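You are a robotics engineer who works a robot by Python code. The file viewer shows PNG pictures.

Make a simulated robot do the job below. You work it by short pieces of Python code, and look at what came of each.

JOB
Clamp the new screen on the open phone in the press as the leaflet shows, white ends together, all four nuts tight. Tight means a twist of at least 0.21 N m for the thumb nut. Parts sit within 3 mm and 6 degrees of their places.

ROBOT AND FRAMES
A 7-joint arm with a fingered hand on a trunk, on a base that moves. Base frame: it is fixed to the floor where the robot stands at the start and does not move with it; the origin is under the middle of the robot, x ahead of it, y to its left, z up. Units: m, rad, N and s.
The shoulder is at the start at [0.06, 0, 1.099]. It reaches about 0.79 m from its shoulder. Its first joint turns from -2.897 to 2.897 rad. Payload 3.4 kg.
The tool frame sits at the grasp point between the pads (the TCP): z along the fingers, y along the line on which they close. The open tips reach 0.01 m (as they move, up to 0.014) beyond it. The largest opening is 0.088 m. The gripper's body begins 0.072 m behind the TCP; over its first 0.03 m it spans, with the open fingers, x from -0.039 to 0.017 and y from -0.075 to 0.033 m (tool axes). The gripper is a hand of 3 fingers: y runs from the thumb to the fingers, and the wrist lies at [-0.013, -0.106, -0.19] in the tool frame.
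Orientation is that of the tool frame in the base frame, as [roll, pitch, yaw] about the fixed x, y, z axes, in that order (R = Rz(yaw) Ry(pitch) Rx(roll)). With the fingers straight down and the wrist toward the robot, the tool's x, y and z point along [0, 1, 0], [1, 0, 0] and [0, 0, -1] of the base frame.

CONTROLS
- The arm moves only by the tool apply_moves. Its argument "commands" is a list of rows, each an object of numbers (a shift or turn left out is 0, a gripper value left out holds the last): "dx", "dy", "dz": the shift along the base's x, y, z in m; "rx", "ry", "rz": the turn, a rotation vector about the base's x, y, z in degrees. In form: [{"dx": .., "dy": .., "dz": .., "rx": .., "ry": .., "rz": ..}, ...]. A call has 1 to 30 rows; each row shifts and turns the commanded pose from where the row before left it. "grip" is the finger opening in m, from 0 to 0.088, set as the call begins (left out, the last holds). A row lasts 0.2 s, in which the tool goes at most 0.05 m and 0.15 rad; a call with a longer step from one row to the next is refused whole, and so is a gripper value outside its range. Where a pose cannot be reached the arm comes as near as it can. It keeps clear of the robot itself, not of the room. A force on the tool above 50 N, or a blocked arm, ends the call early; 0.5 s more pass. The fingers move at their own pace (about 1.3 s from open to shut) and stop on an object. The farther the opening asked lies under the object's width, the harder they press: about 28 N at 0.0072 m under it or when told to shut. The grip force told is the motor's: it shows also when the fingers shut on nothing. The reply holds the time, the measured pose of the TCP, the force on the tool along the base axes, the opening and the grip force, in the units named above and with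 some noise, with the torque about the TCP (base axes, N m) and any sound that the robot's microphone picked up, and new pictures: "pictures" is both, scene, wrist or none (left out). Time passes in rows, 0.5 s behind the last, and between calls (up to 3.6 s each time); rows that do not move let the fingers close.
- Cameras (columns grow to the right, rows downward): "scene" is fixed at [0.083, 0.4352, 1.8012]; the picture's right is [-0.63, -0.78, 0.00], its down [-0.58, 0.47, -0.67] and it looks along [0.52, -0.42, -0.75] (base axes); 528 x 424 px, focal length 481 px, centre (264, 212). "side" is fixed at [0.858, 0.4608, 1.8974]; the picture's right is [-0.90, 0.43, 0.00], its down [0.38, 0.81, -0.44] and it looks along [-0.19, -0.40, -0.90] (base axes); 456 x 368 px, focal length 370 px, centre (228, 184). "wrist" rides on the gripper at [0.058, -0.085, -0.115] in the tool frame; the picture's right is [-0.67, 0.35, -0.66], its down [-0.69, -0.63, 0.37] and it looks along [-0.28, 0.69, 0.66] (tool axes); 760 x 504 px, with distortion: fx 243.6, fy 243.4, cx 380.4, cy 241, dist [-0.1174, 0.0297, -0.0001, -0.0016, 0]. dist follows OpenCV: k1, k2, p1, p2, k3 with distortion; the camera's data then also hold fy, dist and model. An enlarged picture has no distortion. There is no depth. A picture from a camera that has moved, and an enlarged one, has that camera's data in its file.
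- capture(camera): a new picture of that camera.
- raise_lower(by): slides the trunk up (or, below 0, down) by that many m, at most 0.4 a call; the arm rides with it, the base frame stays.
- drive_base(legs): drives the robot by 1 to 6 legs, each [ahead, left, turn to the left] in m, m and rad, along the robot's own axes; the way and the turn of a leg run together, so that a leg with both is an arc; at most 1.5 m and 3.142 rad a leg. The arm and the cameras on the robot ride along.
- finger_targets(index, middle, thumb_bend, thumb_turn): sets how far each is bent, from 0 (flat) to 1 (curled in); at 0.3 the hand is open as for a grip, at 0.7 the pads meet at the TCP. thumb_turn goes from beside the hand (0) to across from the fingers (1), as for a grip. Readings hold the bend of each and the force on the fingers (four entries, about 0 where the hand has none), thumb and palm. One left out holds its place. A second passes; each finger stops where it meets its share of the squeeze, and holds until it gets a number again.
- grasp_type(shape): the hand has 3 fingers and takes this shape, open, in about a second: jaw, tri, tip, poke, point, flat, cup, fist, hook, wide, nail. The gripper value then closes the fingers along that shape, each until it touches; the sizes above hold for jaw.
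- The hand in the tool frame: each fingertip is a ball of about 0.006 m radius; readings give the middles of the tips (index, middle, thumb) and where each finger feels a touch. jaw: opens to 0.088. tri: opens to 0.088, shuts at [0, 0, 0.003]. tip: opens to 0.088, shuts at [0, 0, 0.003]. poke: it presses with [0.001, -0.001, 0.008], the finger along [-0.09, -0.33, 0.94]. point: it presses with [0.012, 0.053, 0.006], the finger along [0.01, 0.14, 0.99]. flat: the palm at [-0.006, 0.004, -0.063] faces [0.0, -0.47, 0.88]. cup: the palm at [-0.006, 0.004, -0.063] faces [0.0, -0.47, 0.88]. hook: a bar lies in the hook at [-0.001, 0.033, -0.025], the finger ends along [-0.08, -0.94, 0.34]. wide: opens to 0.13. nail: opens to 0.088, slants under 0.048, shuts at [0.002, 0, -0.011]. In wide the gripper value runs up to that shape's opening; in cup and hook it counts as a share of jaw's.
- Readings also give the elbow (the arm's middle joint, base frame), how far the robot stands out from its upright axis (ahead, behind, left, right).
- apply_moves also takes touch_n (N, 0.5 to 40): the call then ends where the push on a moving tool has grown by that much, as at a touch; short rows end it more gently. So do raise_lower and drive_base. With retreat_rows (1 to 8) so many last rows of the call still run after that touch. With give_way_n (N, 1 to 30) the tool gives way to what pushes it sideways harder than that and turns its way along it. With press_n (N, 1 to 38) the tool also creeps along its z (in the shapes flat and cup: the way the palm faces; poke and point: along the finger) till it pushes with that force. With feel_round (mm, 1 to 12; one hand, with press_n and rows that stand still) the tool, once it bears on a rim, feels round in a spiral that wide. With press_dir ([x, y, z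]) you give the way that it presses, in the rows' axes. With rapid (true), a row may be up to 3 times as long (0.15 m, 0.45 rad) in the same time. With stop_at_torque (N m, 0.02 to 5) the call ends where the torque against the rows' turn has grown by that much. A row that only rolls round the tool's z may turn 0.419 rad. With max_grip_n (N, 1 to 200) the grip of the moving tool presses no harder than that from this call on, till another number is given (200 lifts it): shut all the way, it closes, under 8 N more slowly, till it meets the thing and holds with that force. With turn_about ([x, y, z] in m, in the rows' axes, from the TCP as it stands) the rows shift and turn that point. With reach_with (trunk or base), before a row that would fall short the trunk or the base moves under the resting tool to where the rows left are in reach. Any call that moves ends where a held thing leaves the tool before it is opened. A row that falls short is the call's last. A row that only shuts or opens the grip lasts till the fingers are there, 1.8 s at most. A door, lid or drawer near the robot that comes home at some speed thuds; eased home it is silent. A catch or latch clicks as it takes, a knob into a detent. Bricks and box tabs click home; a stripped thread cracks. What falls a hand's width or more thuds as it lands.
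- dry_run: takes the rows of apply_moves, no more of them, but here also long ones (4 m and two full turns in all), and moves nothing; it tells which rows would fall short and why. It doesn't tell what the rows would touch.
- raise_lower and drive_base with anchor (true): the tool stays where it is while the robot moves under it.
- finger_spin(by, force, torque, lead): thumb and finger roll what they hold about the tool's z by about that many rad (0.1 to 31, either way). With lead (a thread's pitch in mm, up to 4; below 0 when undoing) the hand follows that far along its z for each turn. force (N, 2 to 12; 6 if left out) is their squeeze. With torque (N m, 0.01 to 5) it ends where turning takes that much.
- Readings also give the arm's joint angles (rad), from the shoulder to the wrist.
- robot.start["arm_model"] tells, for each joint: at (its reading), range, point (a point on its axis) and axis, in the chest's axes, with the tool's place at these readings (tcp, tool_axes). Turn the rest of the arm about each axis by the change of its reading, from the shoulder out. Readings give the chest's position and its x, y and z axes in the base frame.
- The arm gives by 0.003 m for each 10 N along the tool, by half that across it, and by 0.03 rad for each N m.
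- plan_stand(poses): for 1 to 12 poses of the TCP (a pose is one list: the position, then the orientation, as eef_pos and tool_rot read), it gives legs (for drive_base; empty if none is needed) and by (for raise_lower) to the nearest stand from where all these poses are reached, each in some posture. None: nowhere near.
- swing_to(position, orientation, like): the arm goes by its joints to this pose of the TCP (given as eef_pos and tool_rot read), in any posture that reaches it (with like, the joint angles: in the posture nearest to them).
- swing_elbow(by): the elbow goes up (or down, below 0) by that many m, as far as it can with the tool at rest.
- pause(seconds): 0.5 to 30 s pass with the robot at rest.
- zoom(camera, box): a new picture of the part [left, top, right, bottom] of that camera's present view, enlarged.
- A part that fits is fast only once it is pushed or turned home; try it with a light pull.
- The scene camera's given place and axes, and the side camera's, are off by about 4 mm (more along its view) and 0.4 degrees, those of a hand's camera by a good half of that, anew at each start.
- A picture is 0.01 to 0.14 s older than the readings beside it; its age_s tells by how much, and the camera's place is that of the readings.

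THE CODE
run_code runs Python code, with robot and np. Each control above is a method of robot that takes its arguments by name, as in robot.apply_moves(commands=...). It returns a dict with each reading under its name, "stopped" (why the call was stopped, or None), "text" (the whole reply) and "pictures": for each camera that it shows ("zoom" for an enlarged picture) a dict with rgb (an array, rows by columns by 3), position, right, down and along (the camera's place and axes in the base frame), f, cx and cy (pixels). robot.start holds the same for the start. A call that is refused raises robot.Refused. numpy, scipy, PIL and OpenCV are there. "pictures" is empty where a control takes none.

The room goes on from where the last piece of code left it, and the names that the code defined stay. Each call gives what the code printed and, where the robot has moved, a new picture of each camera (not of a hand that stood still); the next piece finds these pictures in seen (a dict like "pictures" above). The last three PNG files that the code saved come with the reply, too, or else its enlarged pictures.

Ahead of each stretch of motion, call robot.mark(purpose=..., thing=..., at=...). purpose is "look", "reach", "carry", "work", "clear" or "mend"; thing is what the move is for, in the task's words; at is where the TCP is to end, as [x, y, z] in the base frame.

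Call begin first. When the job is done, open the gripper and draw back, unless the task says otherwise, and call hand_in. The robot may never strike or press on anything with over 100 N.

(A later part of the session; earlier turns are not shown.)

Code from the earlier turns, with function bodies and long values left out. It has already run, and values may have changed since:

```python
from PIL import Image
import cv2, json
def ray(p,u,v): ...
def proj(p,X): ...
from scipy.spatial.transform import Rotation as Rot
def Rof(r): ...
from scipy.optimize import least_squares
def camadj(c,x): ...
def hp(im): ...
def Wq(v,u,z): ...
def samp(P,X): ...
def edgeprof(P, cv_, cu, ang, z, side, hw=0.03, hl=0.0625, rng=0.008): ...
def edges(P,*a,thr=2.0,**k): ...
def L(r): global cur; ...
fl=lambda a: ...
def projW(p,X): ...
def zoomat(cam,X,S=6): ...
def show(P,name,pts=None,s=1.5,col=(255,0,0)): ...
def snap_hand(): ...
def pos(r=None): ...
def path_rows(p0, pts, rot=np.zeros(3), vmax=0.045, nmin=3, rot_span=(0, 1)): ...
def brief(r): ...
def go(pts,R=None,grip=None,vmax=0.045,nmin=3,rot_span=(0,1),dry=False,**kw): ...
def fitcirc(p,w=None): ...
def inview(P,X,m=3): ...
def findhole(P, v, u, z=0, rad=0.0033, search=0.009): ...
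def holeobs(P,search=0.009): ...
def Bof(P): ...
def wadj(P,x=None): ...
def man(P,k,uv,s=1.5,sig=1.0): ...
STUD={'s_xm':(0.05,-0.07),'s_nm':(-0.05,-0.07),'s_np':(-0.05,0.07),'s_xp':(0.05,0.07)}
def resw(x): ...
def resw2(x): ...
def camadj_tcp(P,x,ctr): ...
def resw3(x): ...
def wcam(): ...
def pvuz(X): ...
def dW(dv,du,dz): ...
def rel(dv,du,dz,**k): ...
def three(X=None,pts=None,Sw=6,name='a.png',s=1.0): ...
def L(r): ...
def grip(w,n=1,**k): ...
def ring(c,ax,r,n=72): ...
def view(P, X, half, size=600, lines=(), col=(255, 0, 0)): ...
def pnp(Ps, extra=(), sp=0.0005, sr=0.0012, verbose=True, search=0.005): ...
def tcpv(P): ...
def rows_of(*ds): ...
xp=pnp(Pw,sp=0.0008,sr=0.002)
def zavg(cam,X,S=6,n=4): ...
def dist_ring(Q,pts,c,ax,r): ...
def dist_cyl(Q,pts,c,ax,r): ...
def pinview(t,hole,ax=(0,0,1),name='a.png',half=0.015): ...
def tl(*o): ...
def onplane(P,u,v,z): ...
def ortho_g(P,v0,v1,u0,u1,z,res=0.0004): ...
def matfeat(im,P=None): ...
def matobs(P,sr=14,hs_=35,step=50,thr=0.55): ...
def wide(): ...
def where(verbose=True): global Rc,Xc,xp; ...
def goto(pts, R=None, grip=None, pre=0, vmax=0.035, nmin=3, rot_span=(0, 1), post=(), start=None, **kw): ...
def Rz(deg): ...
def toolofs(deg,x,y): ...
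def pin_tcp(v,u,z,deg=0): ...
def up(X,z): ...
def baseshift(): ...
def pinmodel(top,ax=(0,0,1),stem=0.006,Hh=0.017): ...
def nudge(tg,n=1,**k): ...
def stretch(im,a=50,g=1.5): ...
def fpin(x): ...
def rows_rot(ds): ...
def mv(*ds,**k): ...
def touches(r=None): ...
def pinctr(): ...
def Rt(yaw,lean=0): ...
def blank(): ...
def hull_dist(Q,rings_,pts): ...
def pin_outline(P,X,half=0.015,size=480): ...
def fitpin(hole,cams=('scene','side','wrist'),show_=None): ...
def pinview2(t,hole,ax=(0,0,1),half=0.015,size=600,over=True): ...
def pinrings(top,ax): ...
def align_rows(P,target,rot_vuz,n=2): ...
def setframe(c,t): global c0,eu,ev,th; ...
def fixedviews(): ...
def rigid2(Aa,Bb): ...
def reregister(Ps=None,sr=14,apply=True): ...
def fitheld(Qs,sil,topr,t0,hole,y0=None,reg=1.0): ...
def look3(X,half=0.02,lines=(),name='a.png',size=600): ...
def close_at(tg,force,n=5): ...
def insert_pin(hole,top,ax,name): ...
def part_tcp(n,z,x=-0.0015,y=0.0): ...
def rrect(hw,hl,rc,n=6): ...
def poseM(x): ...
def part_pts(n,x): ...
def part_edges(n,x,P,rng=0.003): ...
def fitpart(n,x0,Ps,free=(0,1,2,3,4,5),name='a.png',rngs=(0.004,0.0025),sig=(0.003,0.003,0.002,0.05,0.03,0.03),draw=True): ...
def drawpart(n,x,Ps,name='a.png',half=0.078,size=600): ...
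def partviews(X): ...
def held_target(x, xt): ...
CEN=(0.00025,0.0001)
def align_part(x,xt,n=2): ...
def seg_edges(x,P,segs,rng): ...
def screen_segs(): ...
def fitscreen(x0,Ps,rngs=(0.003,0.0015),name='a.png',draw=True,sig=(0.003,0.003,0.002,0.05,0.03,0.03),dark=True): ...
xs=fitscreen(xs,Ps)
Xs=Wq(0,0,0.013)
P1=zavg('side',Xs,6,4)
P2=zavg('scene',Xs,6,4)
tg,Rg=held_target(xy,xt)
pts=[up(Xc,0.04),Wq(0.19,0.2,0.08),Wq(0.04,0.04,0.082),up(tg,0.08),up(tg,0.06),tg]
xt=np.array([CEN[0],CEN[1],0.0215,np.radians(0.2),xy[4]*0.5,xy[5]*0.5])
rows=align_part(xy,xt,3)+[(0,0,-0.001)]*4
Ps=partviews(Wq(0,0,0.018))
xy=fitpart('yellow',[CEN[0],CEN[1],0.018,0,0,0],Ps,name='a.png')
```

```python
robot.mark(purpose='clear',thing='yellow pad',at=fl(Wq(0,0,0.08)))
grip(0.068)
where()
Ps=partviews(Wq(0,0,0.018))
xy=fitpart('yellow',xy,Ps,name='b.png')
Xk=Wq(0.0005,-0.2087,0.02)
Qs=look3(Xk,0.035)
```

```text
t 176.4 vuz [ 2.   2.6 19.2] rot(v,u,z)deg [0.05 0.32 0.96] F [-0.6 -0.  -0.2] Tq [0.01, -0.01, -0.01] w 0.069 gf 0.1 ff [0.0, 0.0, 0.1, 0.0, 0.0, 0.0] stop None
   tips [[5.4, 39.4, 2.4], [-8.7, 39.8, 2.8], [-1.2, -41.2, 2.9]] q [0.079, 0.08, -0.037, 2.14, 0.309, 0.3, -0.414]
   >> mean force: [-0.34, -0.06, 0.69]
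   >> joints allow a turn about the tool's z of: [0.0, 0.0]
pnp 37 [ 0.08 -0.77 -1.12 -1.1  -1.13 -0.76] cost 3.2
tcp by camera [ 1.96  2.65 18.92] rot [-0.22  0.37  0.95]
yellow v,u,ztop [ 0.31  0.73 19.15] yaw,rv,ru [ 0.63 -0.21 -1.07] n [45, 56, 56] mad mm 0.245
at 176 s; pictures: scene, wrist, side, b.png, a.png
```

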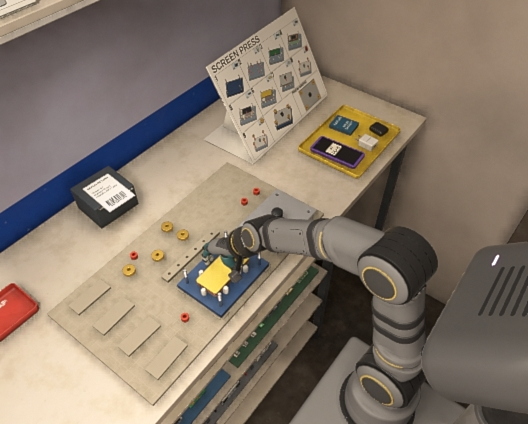

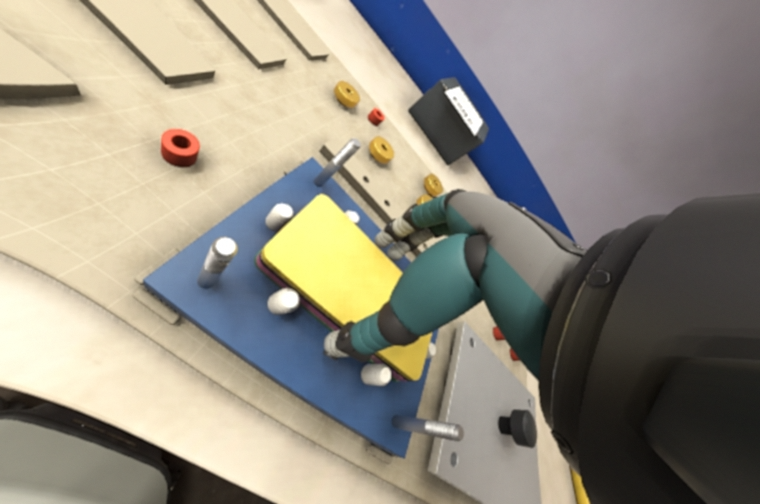

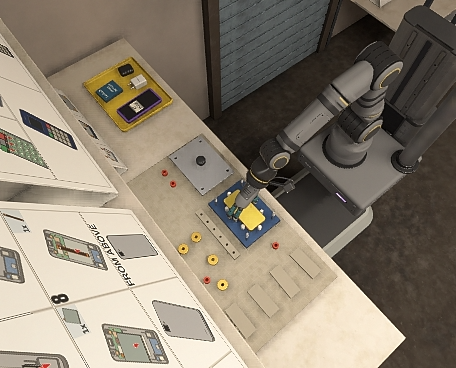

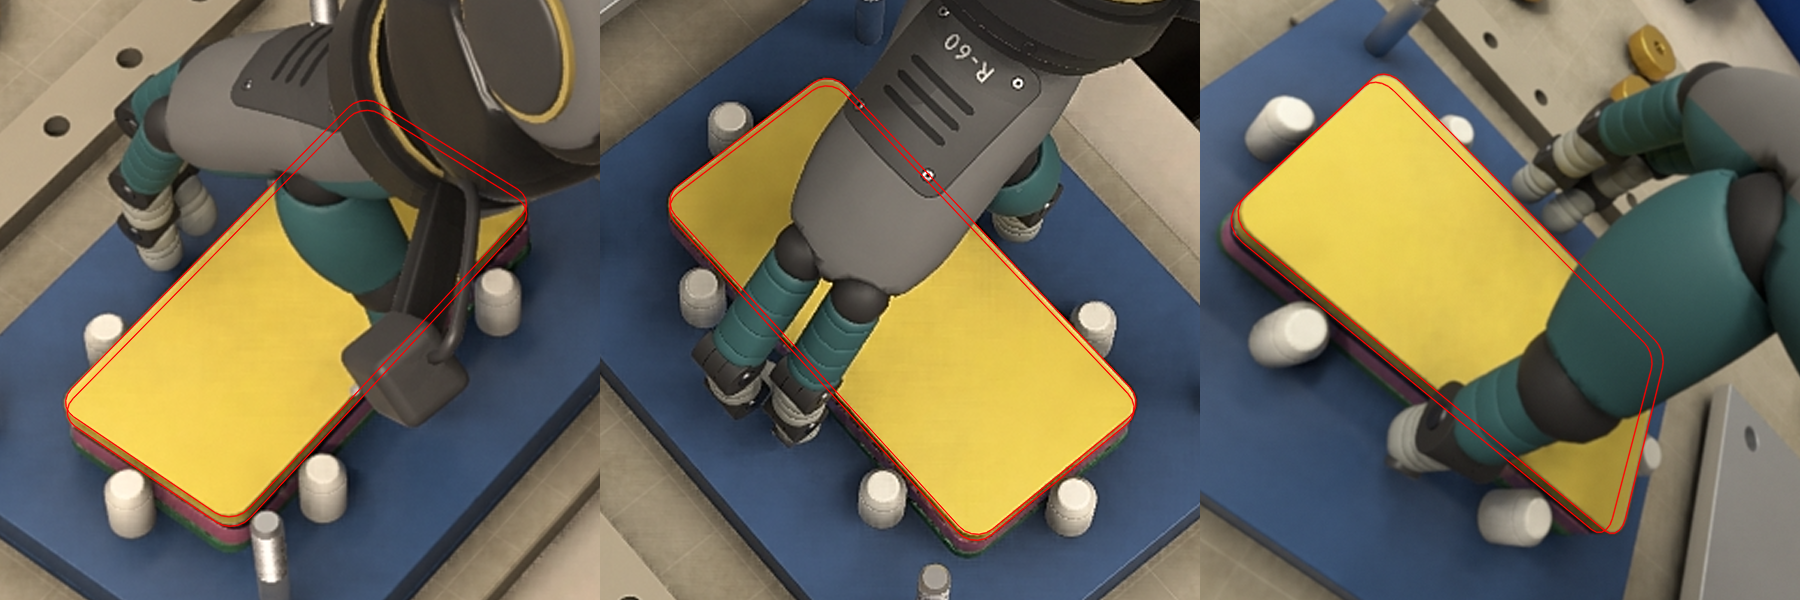

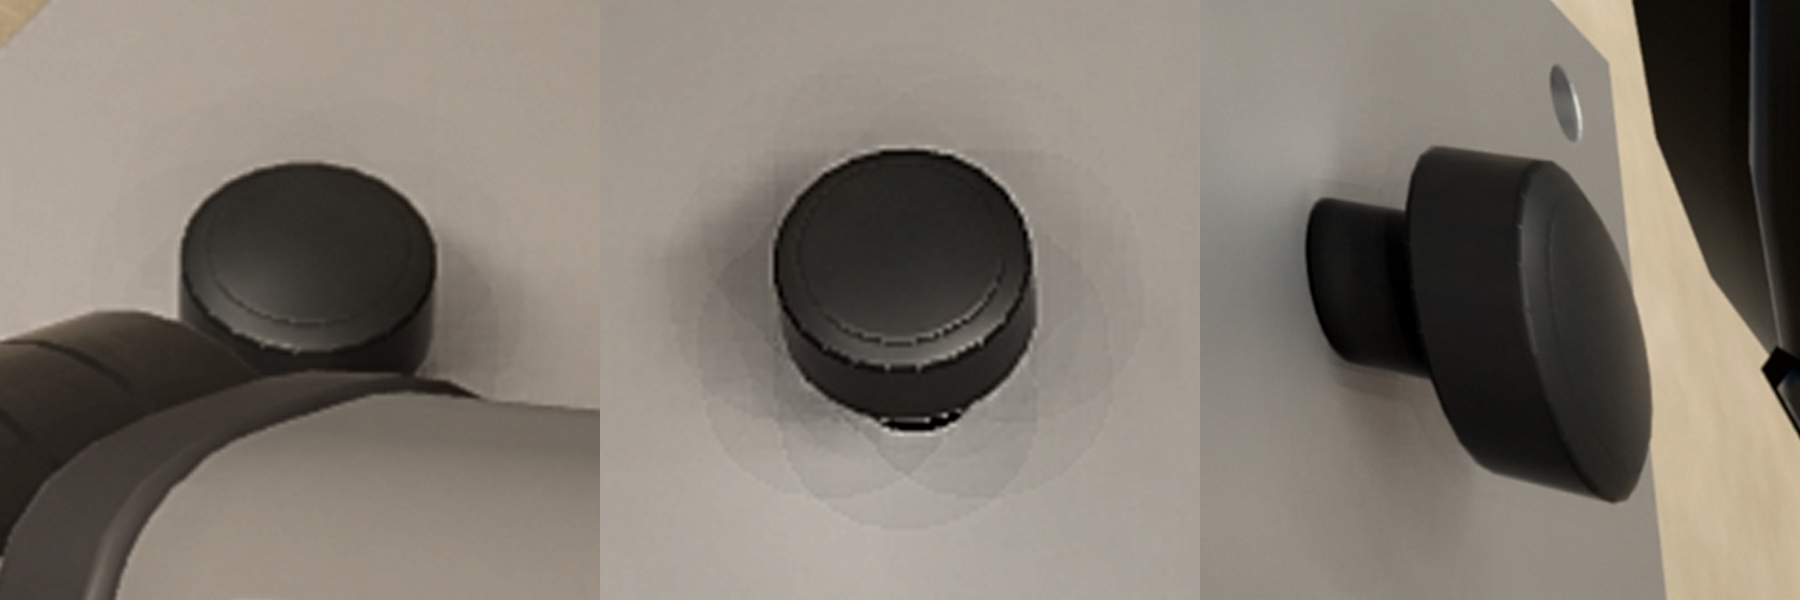

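```python
Zv=np.array([0,0,1.])
def kn(v,u):
    return [ring(Wq(v,u,z),Zv,r) for z,r in ((0.0011,0.008),(0.0171,0.015),(0.0291,0.015))]
Qs=look3(Xk,0.035,lines=kn(0.0005,-0.2087))
# plate overview
Xp=Wq(0.0005,-0.209,0.001)
P1=zavg('side',Xp,5,3)
Image.fromarray(stretch(view(P1,Xp,0.11,900)[0],10,1.3)).save('b.png')
```

```text
at 176 s; pictures: a.png, b.png
```

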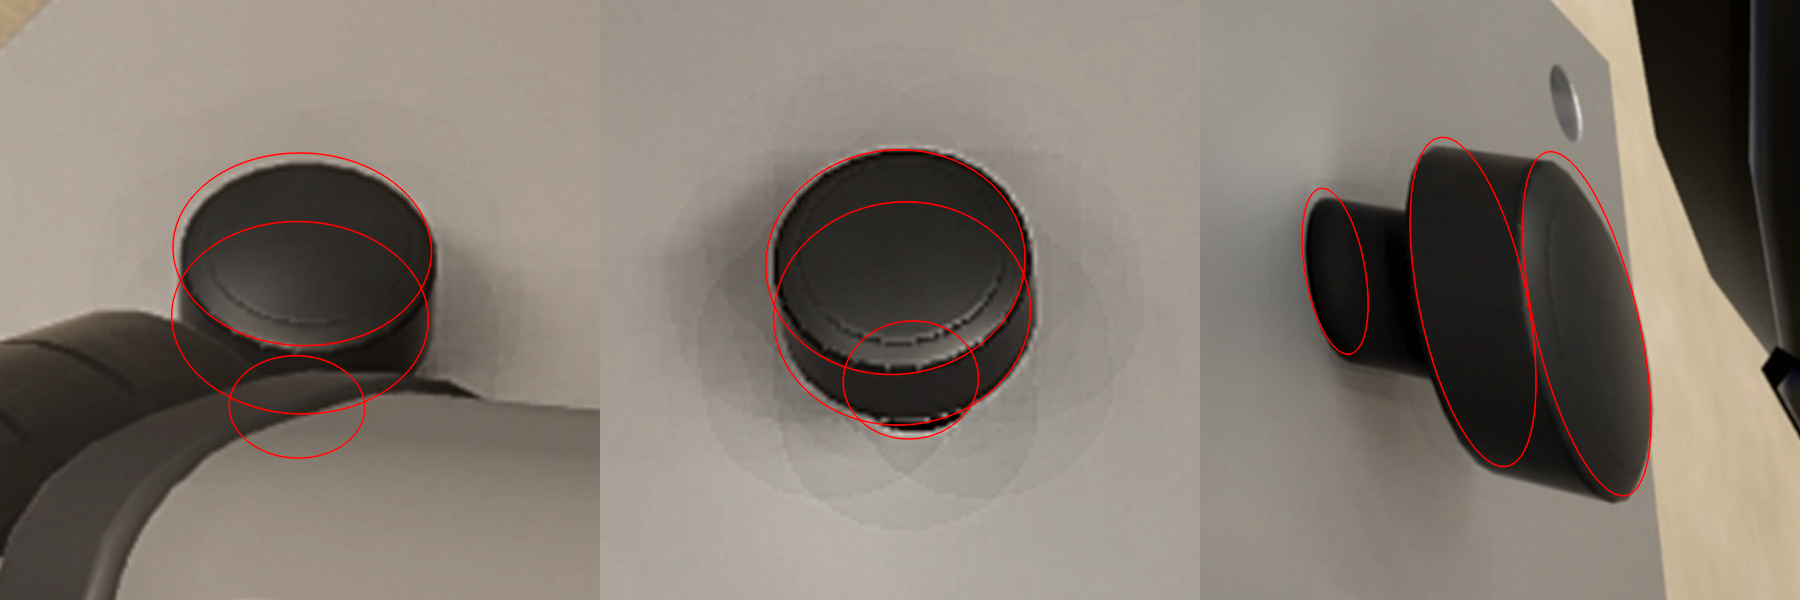

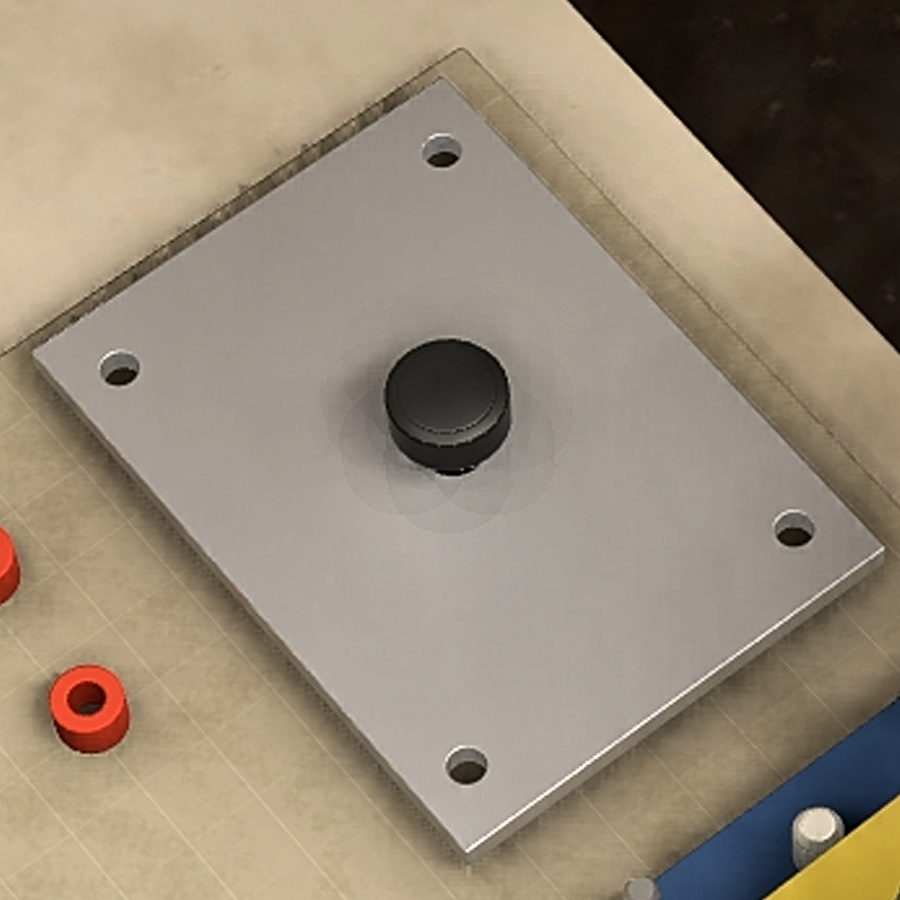

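```python
KN=np.array([-0.0005,-0.2089])
o=toolofs(0,-0.0012,0.0003)
tg=Wq(KN[0]-o[0],KN[1]-o[1],0.0235)
robot.mark(purpose='reach',thing='top plate knob',at=fl(tg))
pts=[up(Xc,0.06),up(Xc,0.08),Wq(0,-0.05,0.082),Wq(0,-0.17,0.08),up(tg,0.07),up(tg,0.05),tg]
rot=Rot.from_matrix(Rt(0)@Rof(cur).T).as_rotvec()
rows=path_rows(Xc,pts,rot,0.03,3,(0.15,0.8))
print(len(rows),robot.dry_run(commands=rows)['text'])
Image.fromarray(np.zeros((8,8,3),np.uint8)).save('a.png')
```

```text
16 every row is in reach
fingertips at the last pose, as now bent (base frame): [[0.722, -0.08, 0.895], [0.725, -0.094, 0.895], [0.645, -0.106, 0.895]]
at 176 s; pictures: scene, wrist, side, a.png
```

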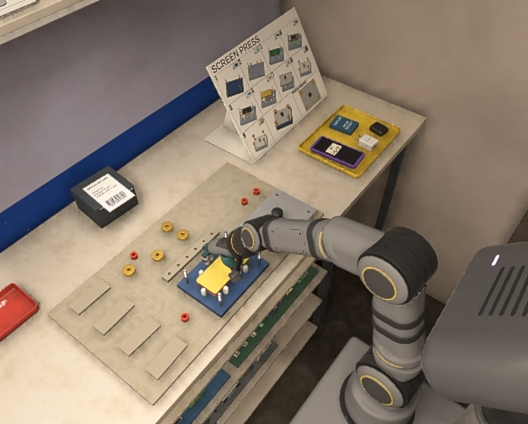

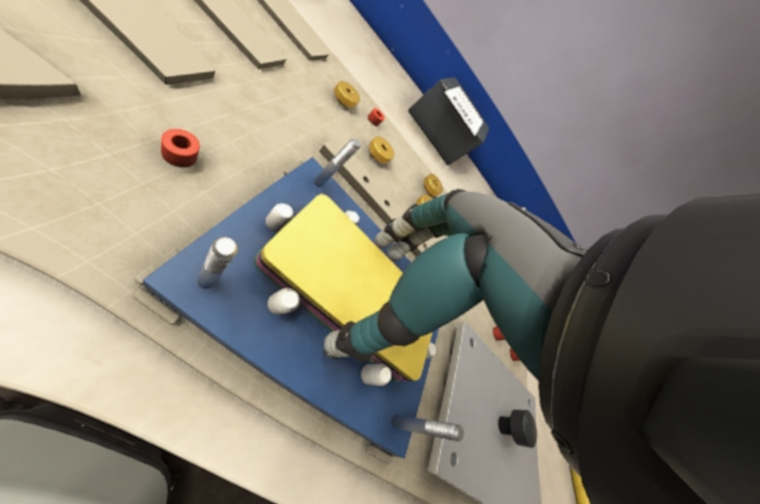

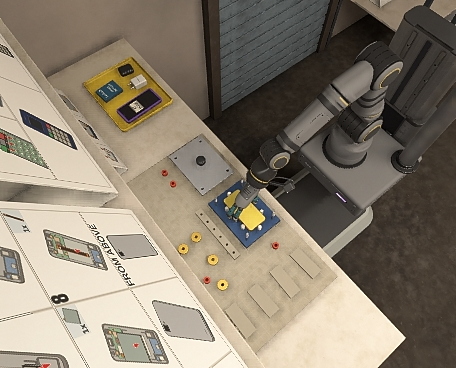

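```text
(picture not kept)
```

```python
goto(pts,Rt(0),vmax=0.03,rot_span=(0.15,0.8))
where()
Qs=look3(Xk,0.045,lines=kn(*KN))
Xs=Wq(0,0,0.018)
Pf=[zavg('scene',Xs,6,3),zavg('side',Xs,6,3)]
xy=fitpart('yellow',xy,Pf,name='b.png')
```

```text
t 180.0 vuz [   0.6 -208.4   23.6] rot(v,u,z)deg [-0.23  0.26  0.05] F [-0.   0.2  0.6] Tq [0.0, -0.04, 0.01] w 0.0686 gf 0.2 ff [0.0, 0.1, 0.1, 0.0, 0.1, 0.1] stop None
   tips [[5.4, 39.4, 2.4], [-8.7, 39.8, 2.8], [-1.2, -41.2, 2.9]] q [0.473, 0.354, -0.211, 1.773, 0.81, 0.646, -1.241]
   >> joints allow a turn about the tool's z of: [2.793, -1.571]
pnp 44 [-0.54 -0.15 -0.13 -2.3  -1.6  -0.01] cost 2.3
tcp by camera [  -1.06 -208.65   23.93] rot [-0.41  0.16  0.03]
yellow v,u,ztop [ 0.26  0.56 19.12] yaw,rv,ru [ 0.57 -0.54 -1.05] n [76, 76] mad mm 0.241
at 180 s; pictures: scene, wrist, side, a.png, b.png
```

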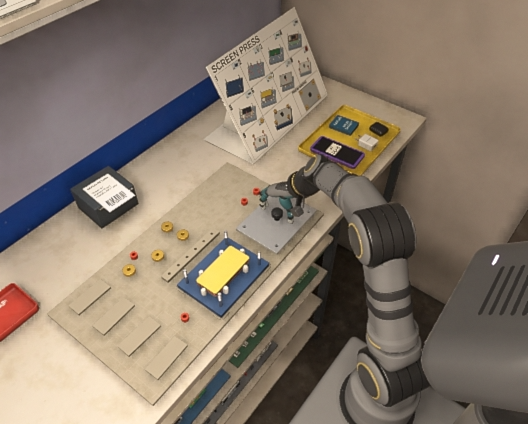

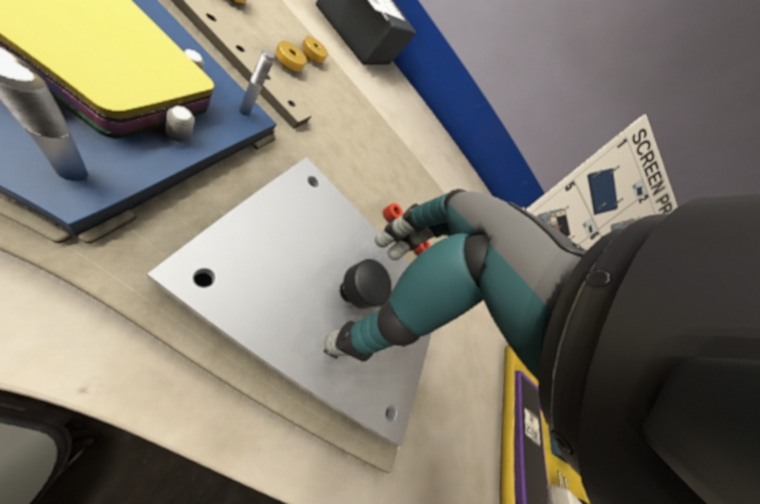

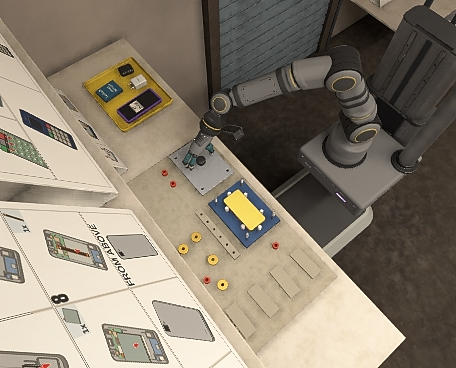

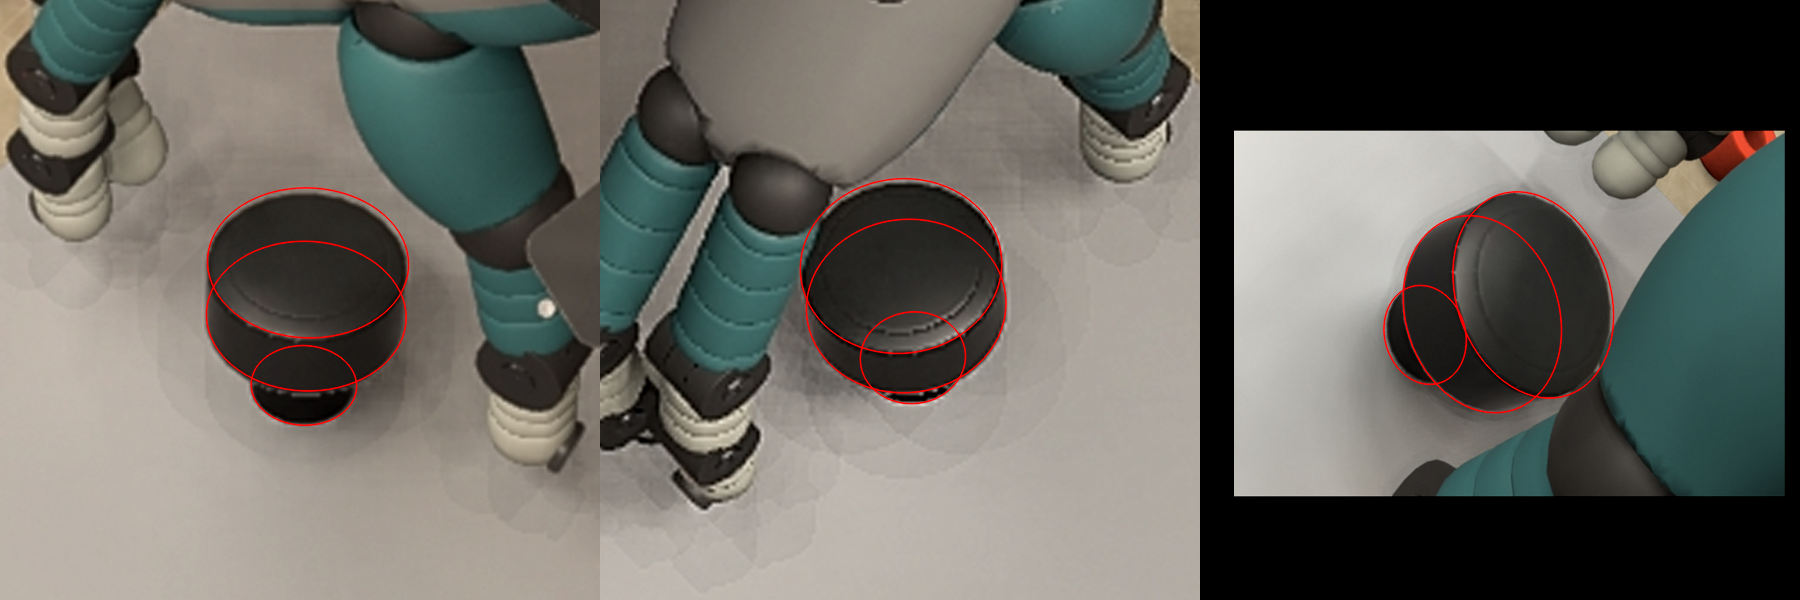

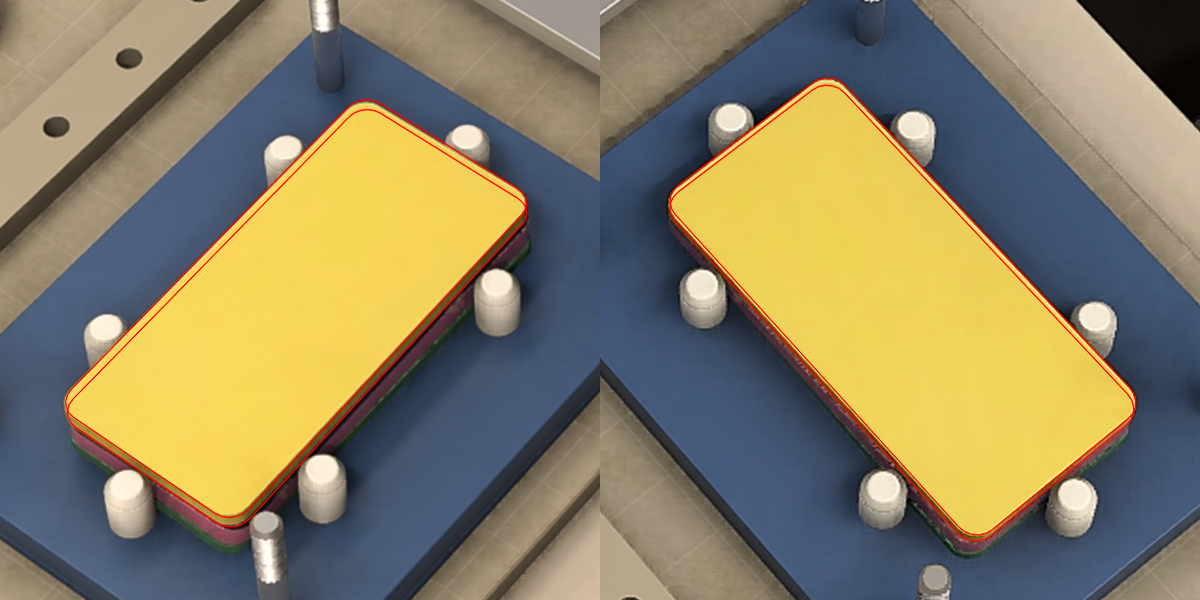

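```python
P=robot.zoom(camera='wrist',box=[0,10,250,176])['pictures']['zoom']
Image.fromarray(stretch(cv2.resize(P['rgb'],None,fx=2,fy=2,interpolation=cv2.INTER_CUBIC),10,1.3)).save('a.png')
Image.fromarray(np.hstack([stretch(view(Pf[0],Wq(-0.02,0.03,0.012),0.045,800)[0],10,1.3),stretch(view(Pf[1],Wq(0.02,0.03,0.012),0.045,800)[0],10,1.3)])).save('b.png')
```

```text
at 180 s; pictures: a.png, b.png
```

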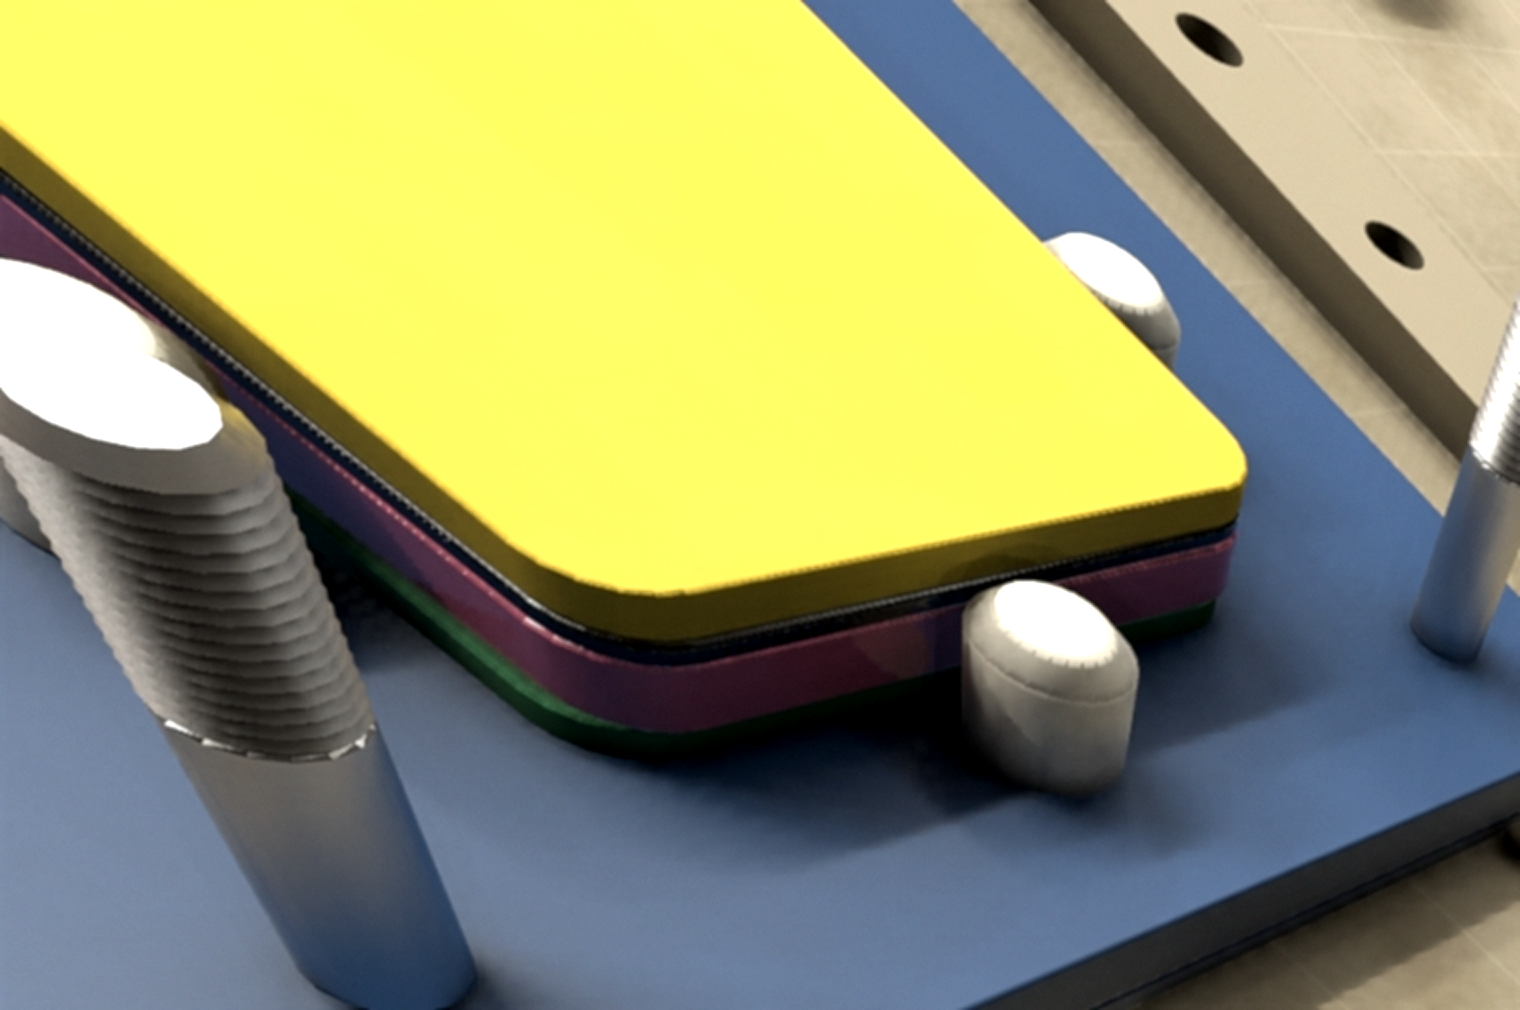

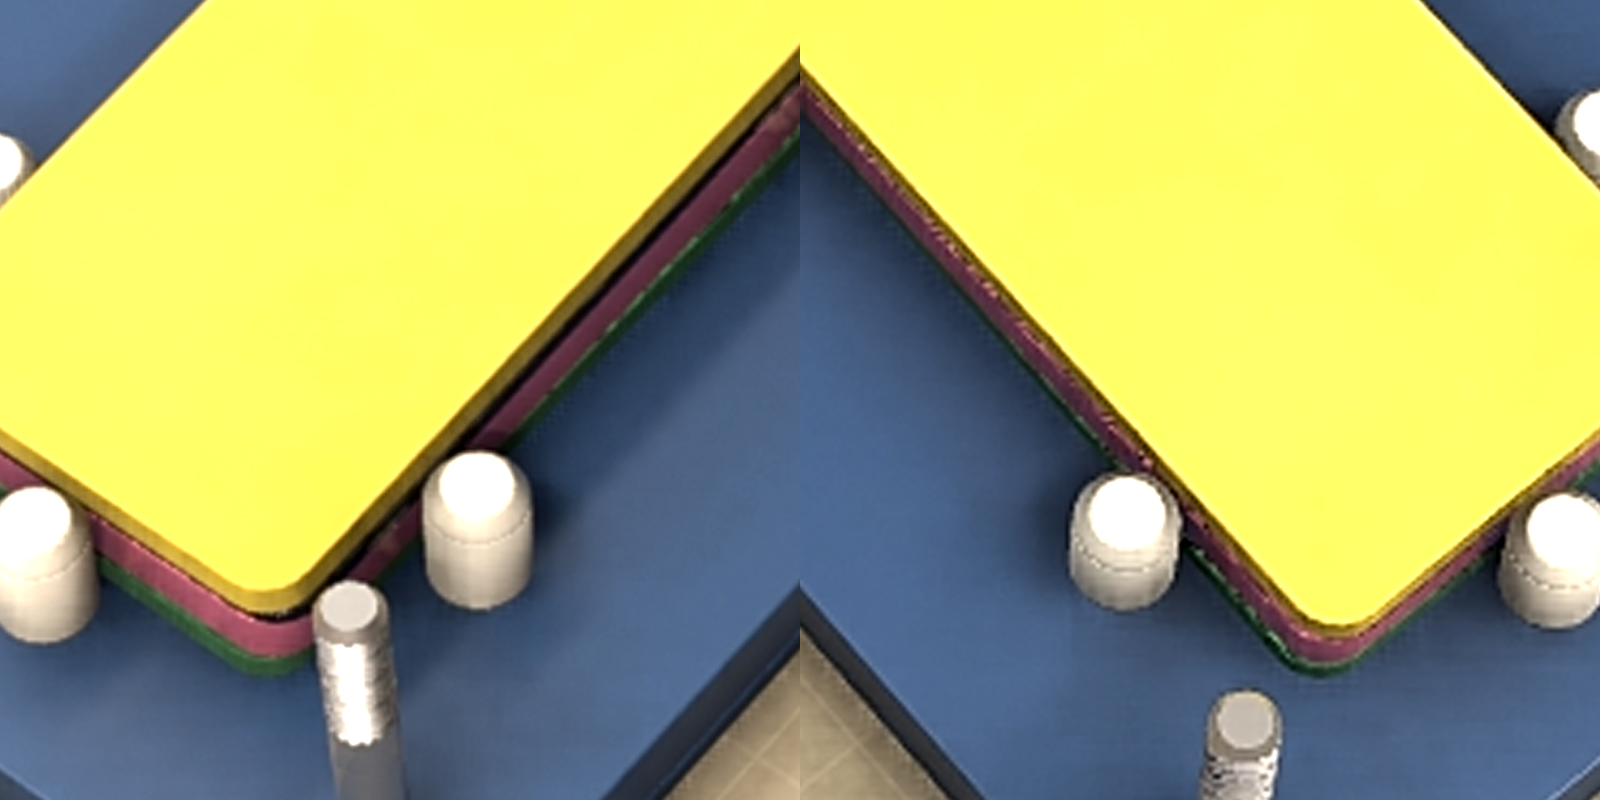

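```python
PL=dict(a=0.062,b=0.082,r=0.0047,t=0.008)
def gedge(P,X,N,T,rng,minc=10,tw=0.0006):
    # strongest brightness step along N through X
    g=np.arange(-rng,rng,0.00005);pts=X+g[:,None,None]*N+np.linspace(-tw,tw,5)[None,:,None]*T
    if not inview(P,pts[[0,-1],2],4): return None
    q=proj(P,pts).astype(np.float32);c=cv2.remap(P['rgb'].astype(np.float32),q[...,0],q[...,1],cv2.INTER_LINEAR).mean(1)
    from scipy.ndimage import gaussian_filter1d as gf
    d=np.linalg.norm(gf(c,3,axis=0,order=1),axis=1);j=d.argmax()
    if j<4 or j>len(g)-5: return None
    if np.linalg.norm(c[min(j+8,len(g)-1)]-c[max(j-8,0)])<minc: return None
    return g[j],c[0],c[-1]
def plate_model(d):
    m=[]
    for sv in (-1,1):
        for s in np.arange(-d['b']+0.005,d['b']-0.004,0.004): m.append(('e',np.array([sv*d['a'],s,0]),np.array([sv,0,0.]),np.array([0,1.,0]),None))
        for s in np.arange(-d['a']+0.005,d['a']-0.004,0.004): m.append(('e',np.array([s,sv*d['b'],0]),np.array([0,sv,0.]),np.array([1.,0,0]),None))
    for k,(hv,hu) in STUD.items():
        for a in np.arange(0,2*np.pi,np.pi/12):
            n=np.array([np.cos(a),np.sin(a),0]);m.append(('h',np.array([hv,hu,0])+d['r']*n,-n,np.array([-n[1],n[0],0]),k))
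    return m
def isplate(c): return c.mean()>95 and (c.max()-c.min())<0.2*c.mean()
def plate_edges(x,P,rng,d):
    o,R=poseM(x);out=[]
    for kind,loc,n,t,k in plate_model(d):
        e=gedge(P,o+R@loc,R@n,R@t,rng if kind=='e' else min(rng,0.0015),tw=0.001 if kind=='e' else 0.0003)
        if e is None or not isplate(e[1]): continue
        out.append((P,kind,loc,n,t,ray(P,*proj(P,o+R@(loc+n*e[0]))),e[0],k))
    return out
def fitplate(x0,Ps,rngs=(0.002,0.001),dims=False,name='a.png',sig=(0.003,0.003,0.003,0.05,0.05,0.05),half=0.11):
    x=np.array(x0,float);x0=x.copy();sig=np.array(sig)
    for rng in rngs:
        E=sum([plate_edges(x,P,rng,PL) for P in Ps],[])
        def f(y):
            o,R=poseM(y[:6]*sig+x0);r=[]
            for P,kind,loc,n,t,(ro,rd),e,k in E:
                if dims: loc=loc+n*0.001*(y[8] if kind=='h' else y[6] if n[0] else y[7])
                m=np.cross(rd,R@t);m/=np.linalg.norm(m);r.append((o+R@loc-ro)@m/0.00015)
            return np.r_[r,y*0.5]
        s=least_squares(f,np.r_[(x-x0)/sig,[0,0,0]*dims],loss='cauchy');x=s.x[:6]*sig+x0
        if dims: PL['a']+=s.x[6]*0.001;PL['b']+=s.x[7]*0.001;PL['r']-=s.x[8]*0.001
    print('plate v,u,ztop',np.round(x[:3]*1000,2),'yaw,rv,ru',np.round(np.degrees(x[3:]),2),'n',[sum(e[0] is P for e in E) for P in Ps],'mad',round(np.median(np.abs(s.fun))*0.15,3),PL if dims else '')
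    o,R=poseM(x);ls=[o+np.array([[1,1,0],[1,-1,0],[-1,-1,0],[-1,1,0],[1,1,0]])*[PL['a'],PL['b'],0]@R.T]+[ring(o+R@np.r_[h,0],R[:,2],PL['r']) for h in STUD.values()]
    ims=[view(P,o,half,600,ls)[0] for P in Ps[:3]]
    Image.fromarray(np.hstack(ims)).save(name)
    return x
def plateviews(x):
    o,R=poseM(x)
    Ps=[zavg('scene',o,4,2),zavg('side',o,5,2),camadj(wadj(zoomat('wrist',o+R@np.array([-0.02,0.02,0]),1.6)),xp)]
    for h in ((-0.05,0.07),(0.05,0.07),(-0.05,-0.07)): Ps.append(camadj(wadj(zoomat('wrist',o+R@np.r_[h,0],4.5)),xp))
    return Ps
xq=np.array([KN[0],KN[1],0.001,0,0,0])
Ps=plateviews(xq)
xq=fitplate(xq,Ps,rngs=(0.004,0.002,0.001),dims=True)
```

```text
plate v,u,ztop [  -0.28 -208.67    1.22] yaw,rv,ru [-0.14 -0.02  0.08] n [138, 135, 131, 35, 45, 41] mad 0.096 {'a': np.float64(0.06374493072498974), 'b': np.float64(0.0825406796516307), 'r': np.float64(0.0047600532183696845), 't': 0.008}
at 180 s; pictures: a.png
```

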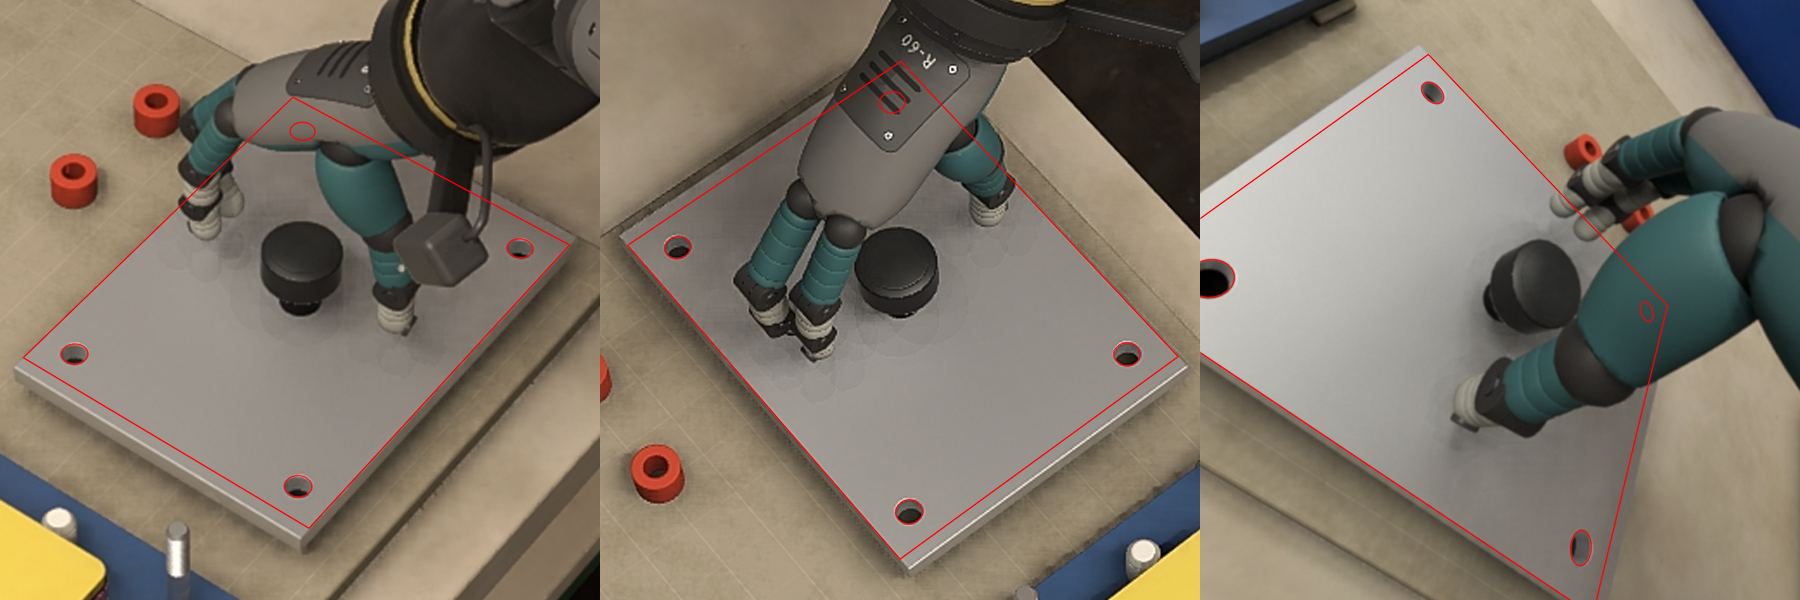

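```python
PL['b']=0.088;PL['a']=0.064
xq=fitplate(xq,Ps,rngs=(0.002,0.001,0.001),dims=True)
# the studs' tops, measured again
def studtop(k,Ps,z0=0.048):
    v,u=STUD[k];return [view(P,Wq(v,u,z0),0.012,300,[ring(Wq(v,u,z0),Zv,0.003),ring(Wq(v,u,z0-0.001),Zv,0.004),ring(Wq(v,u,0),Zv,0.004)])[0] for P in Ps]
rowsI=[]
for cam in ('scene','side'):
    rowsI.append(np.hstack([studtop(k,[zavg(cam,Wq(*STUD[k],0.048),6,3)])[0] for k in STUD]))
Image.fromarray(np.vstack(rowsI)).save('b.png')
```

```text
plate v,u,ztop [  -0.22 -208.71    1.02] yaw,rv,ru [-0.16 -0.19 -0.15] n [185, 186, 178, 44, 63, 44] mad 0.117 {'a': np.float64(0.0637203010923287), 'b': np.float64(0.08777032205097718), 'r': np.float64(0.004737495073560031), 't': 0.008}
at 180 s; pictures: a.png, b.png
```

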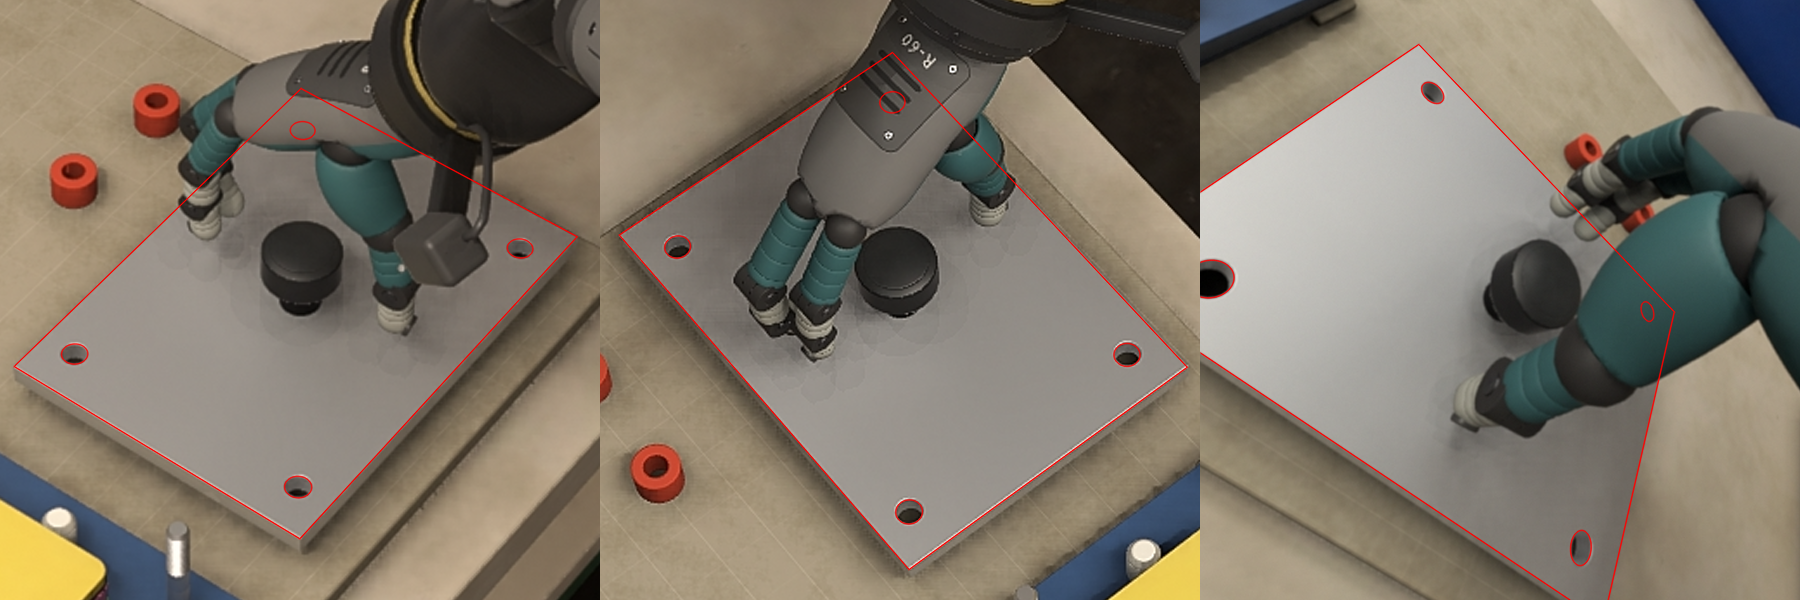

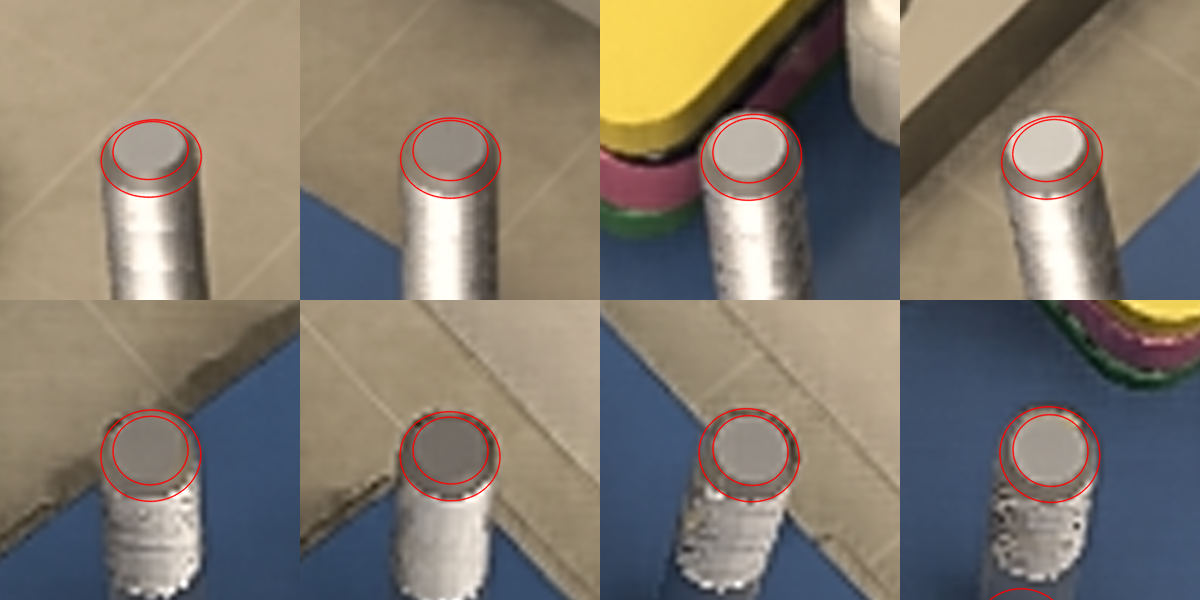

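```python
KN=xq[:2].copy()
tg=Wq(KN[0]-o[0],KN[1]-o[1],0.0238)
close_at(tg,22,n=7)
where();pinctr()
Ps=plateviews(xq);xq=fitplate(xq,Ps)
Qs=look3(Xk,0.035,name='b.png')
```

```text
t 182.2 vuz [  -1.3 -206.4   23.7] rot(v,u,z)deg [-0.23  0.26  0.05] F [0.4 0.3 0.6] Tq [-0.01, -0.01, -0.03] w 0.0233 gf 19.7 ff [4.3, 2.5, 0.0, 0.1, 6.9, 0.1] stop None
   tips [[5.0, 16.5, 3.0], [-8.8, 18.6, 3.3], [0.0, -19.8, 3.1]] q [0.469, 0.351, -0.211, 1.78, 0.81, 0.642, -1.239]
   >> mean force: [0.02, 0.05, 0.06]
   >> touch: [[0.0029, 0.0137, 0.003], [-0.0067, 0.0143, 0.0034], [0.0002, -0.0151, 0.003]]
   >> joints allow a turn about the tool's z of: [2.793, -1.571]
pnp 45 [-0.58 -0.97 -0.37 -1.72 -0.37  0.49] cost 2.4
tcp by camera [  -1.54 -206.9    23.43] rot [-0.42  0.14  0.02]
pin by touch: tool [-2.8 -0.3] 15.1 world [  -1.8 -209.7   20.3]
plate v,u,ztop [  -1.56 -208.66    0.99] yaw,rv,ru [-0.14 -0.18 -0.07] n [180, 193, 177, 45, 63, 57] mad 0.126
at 182 s; pictures: scene, wrist, side, a.png, b.png
```

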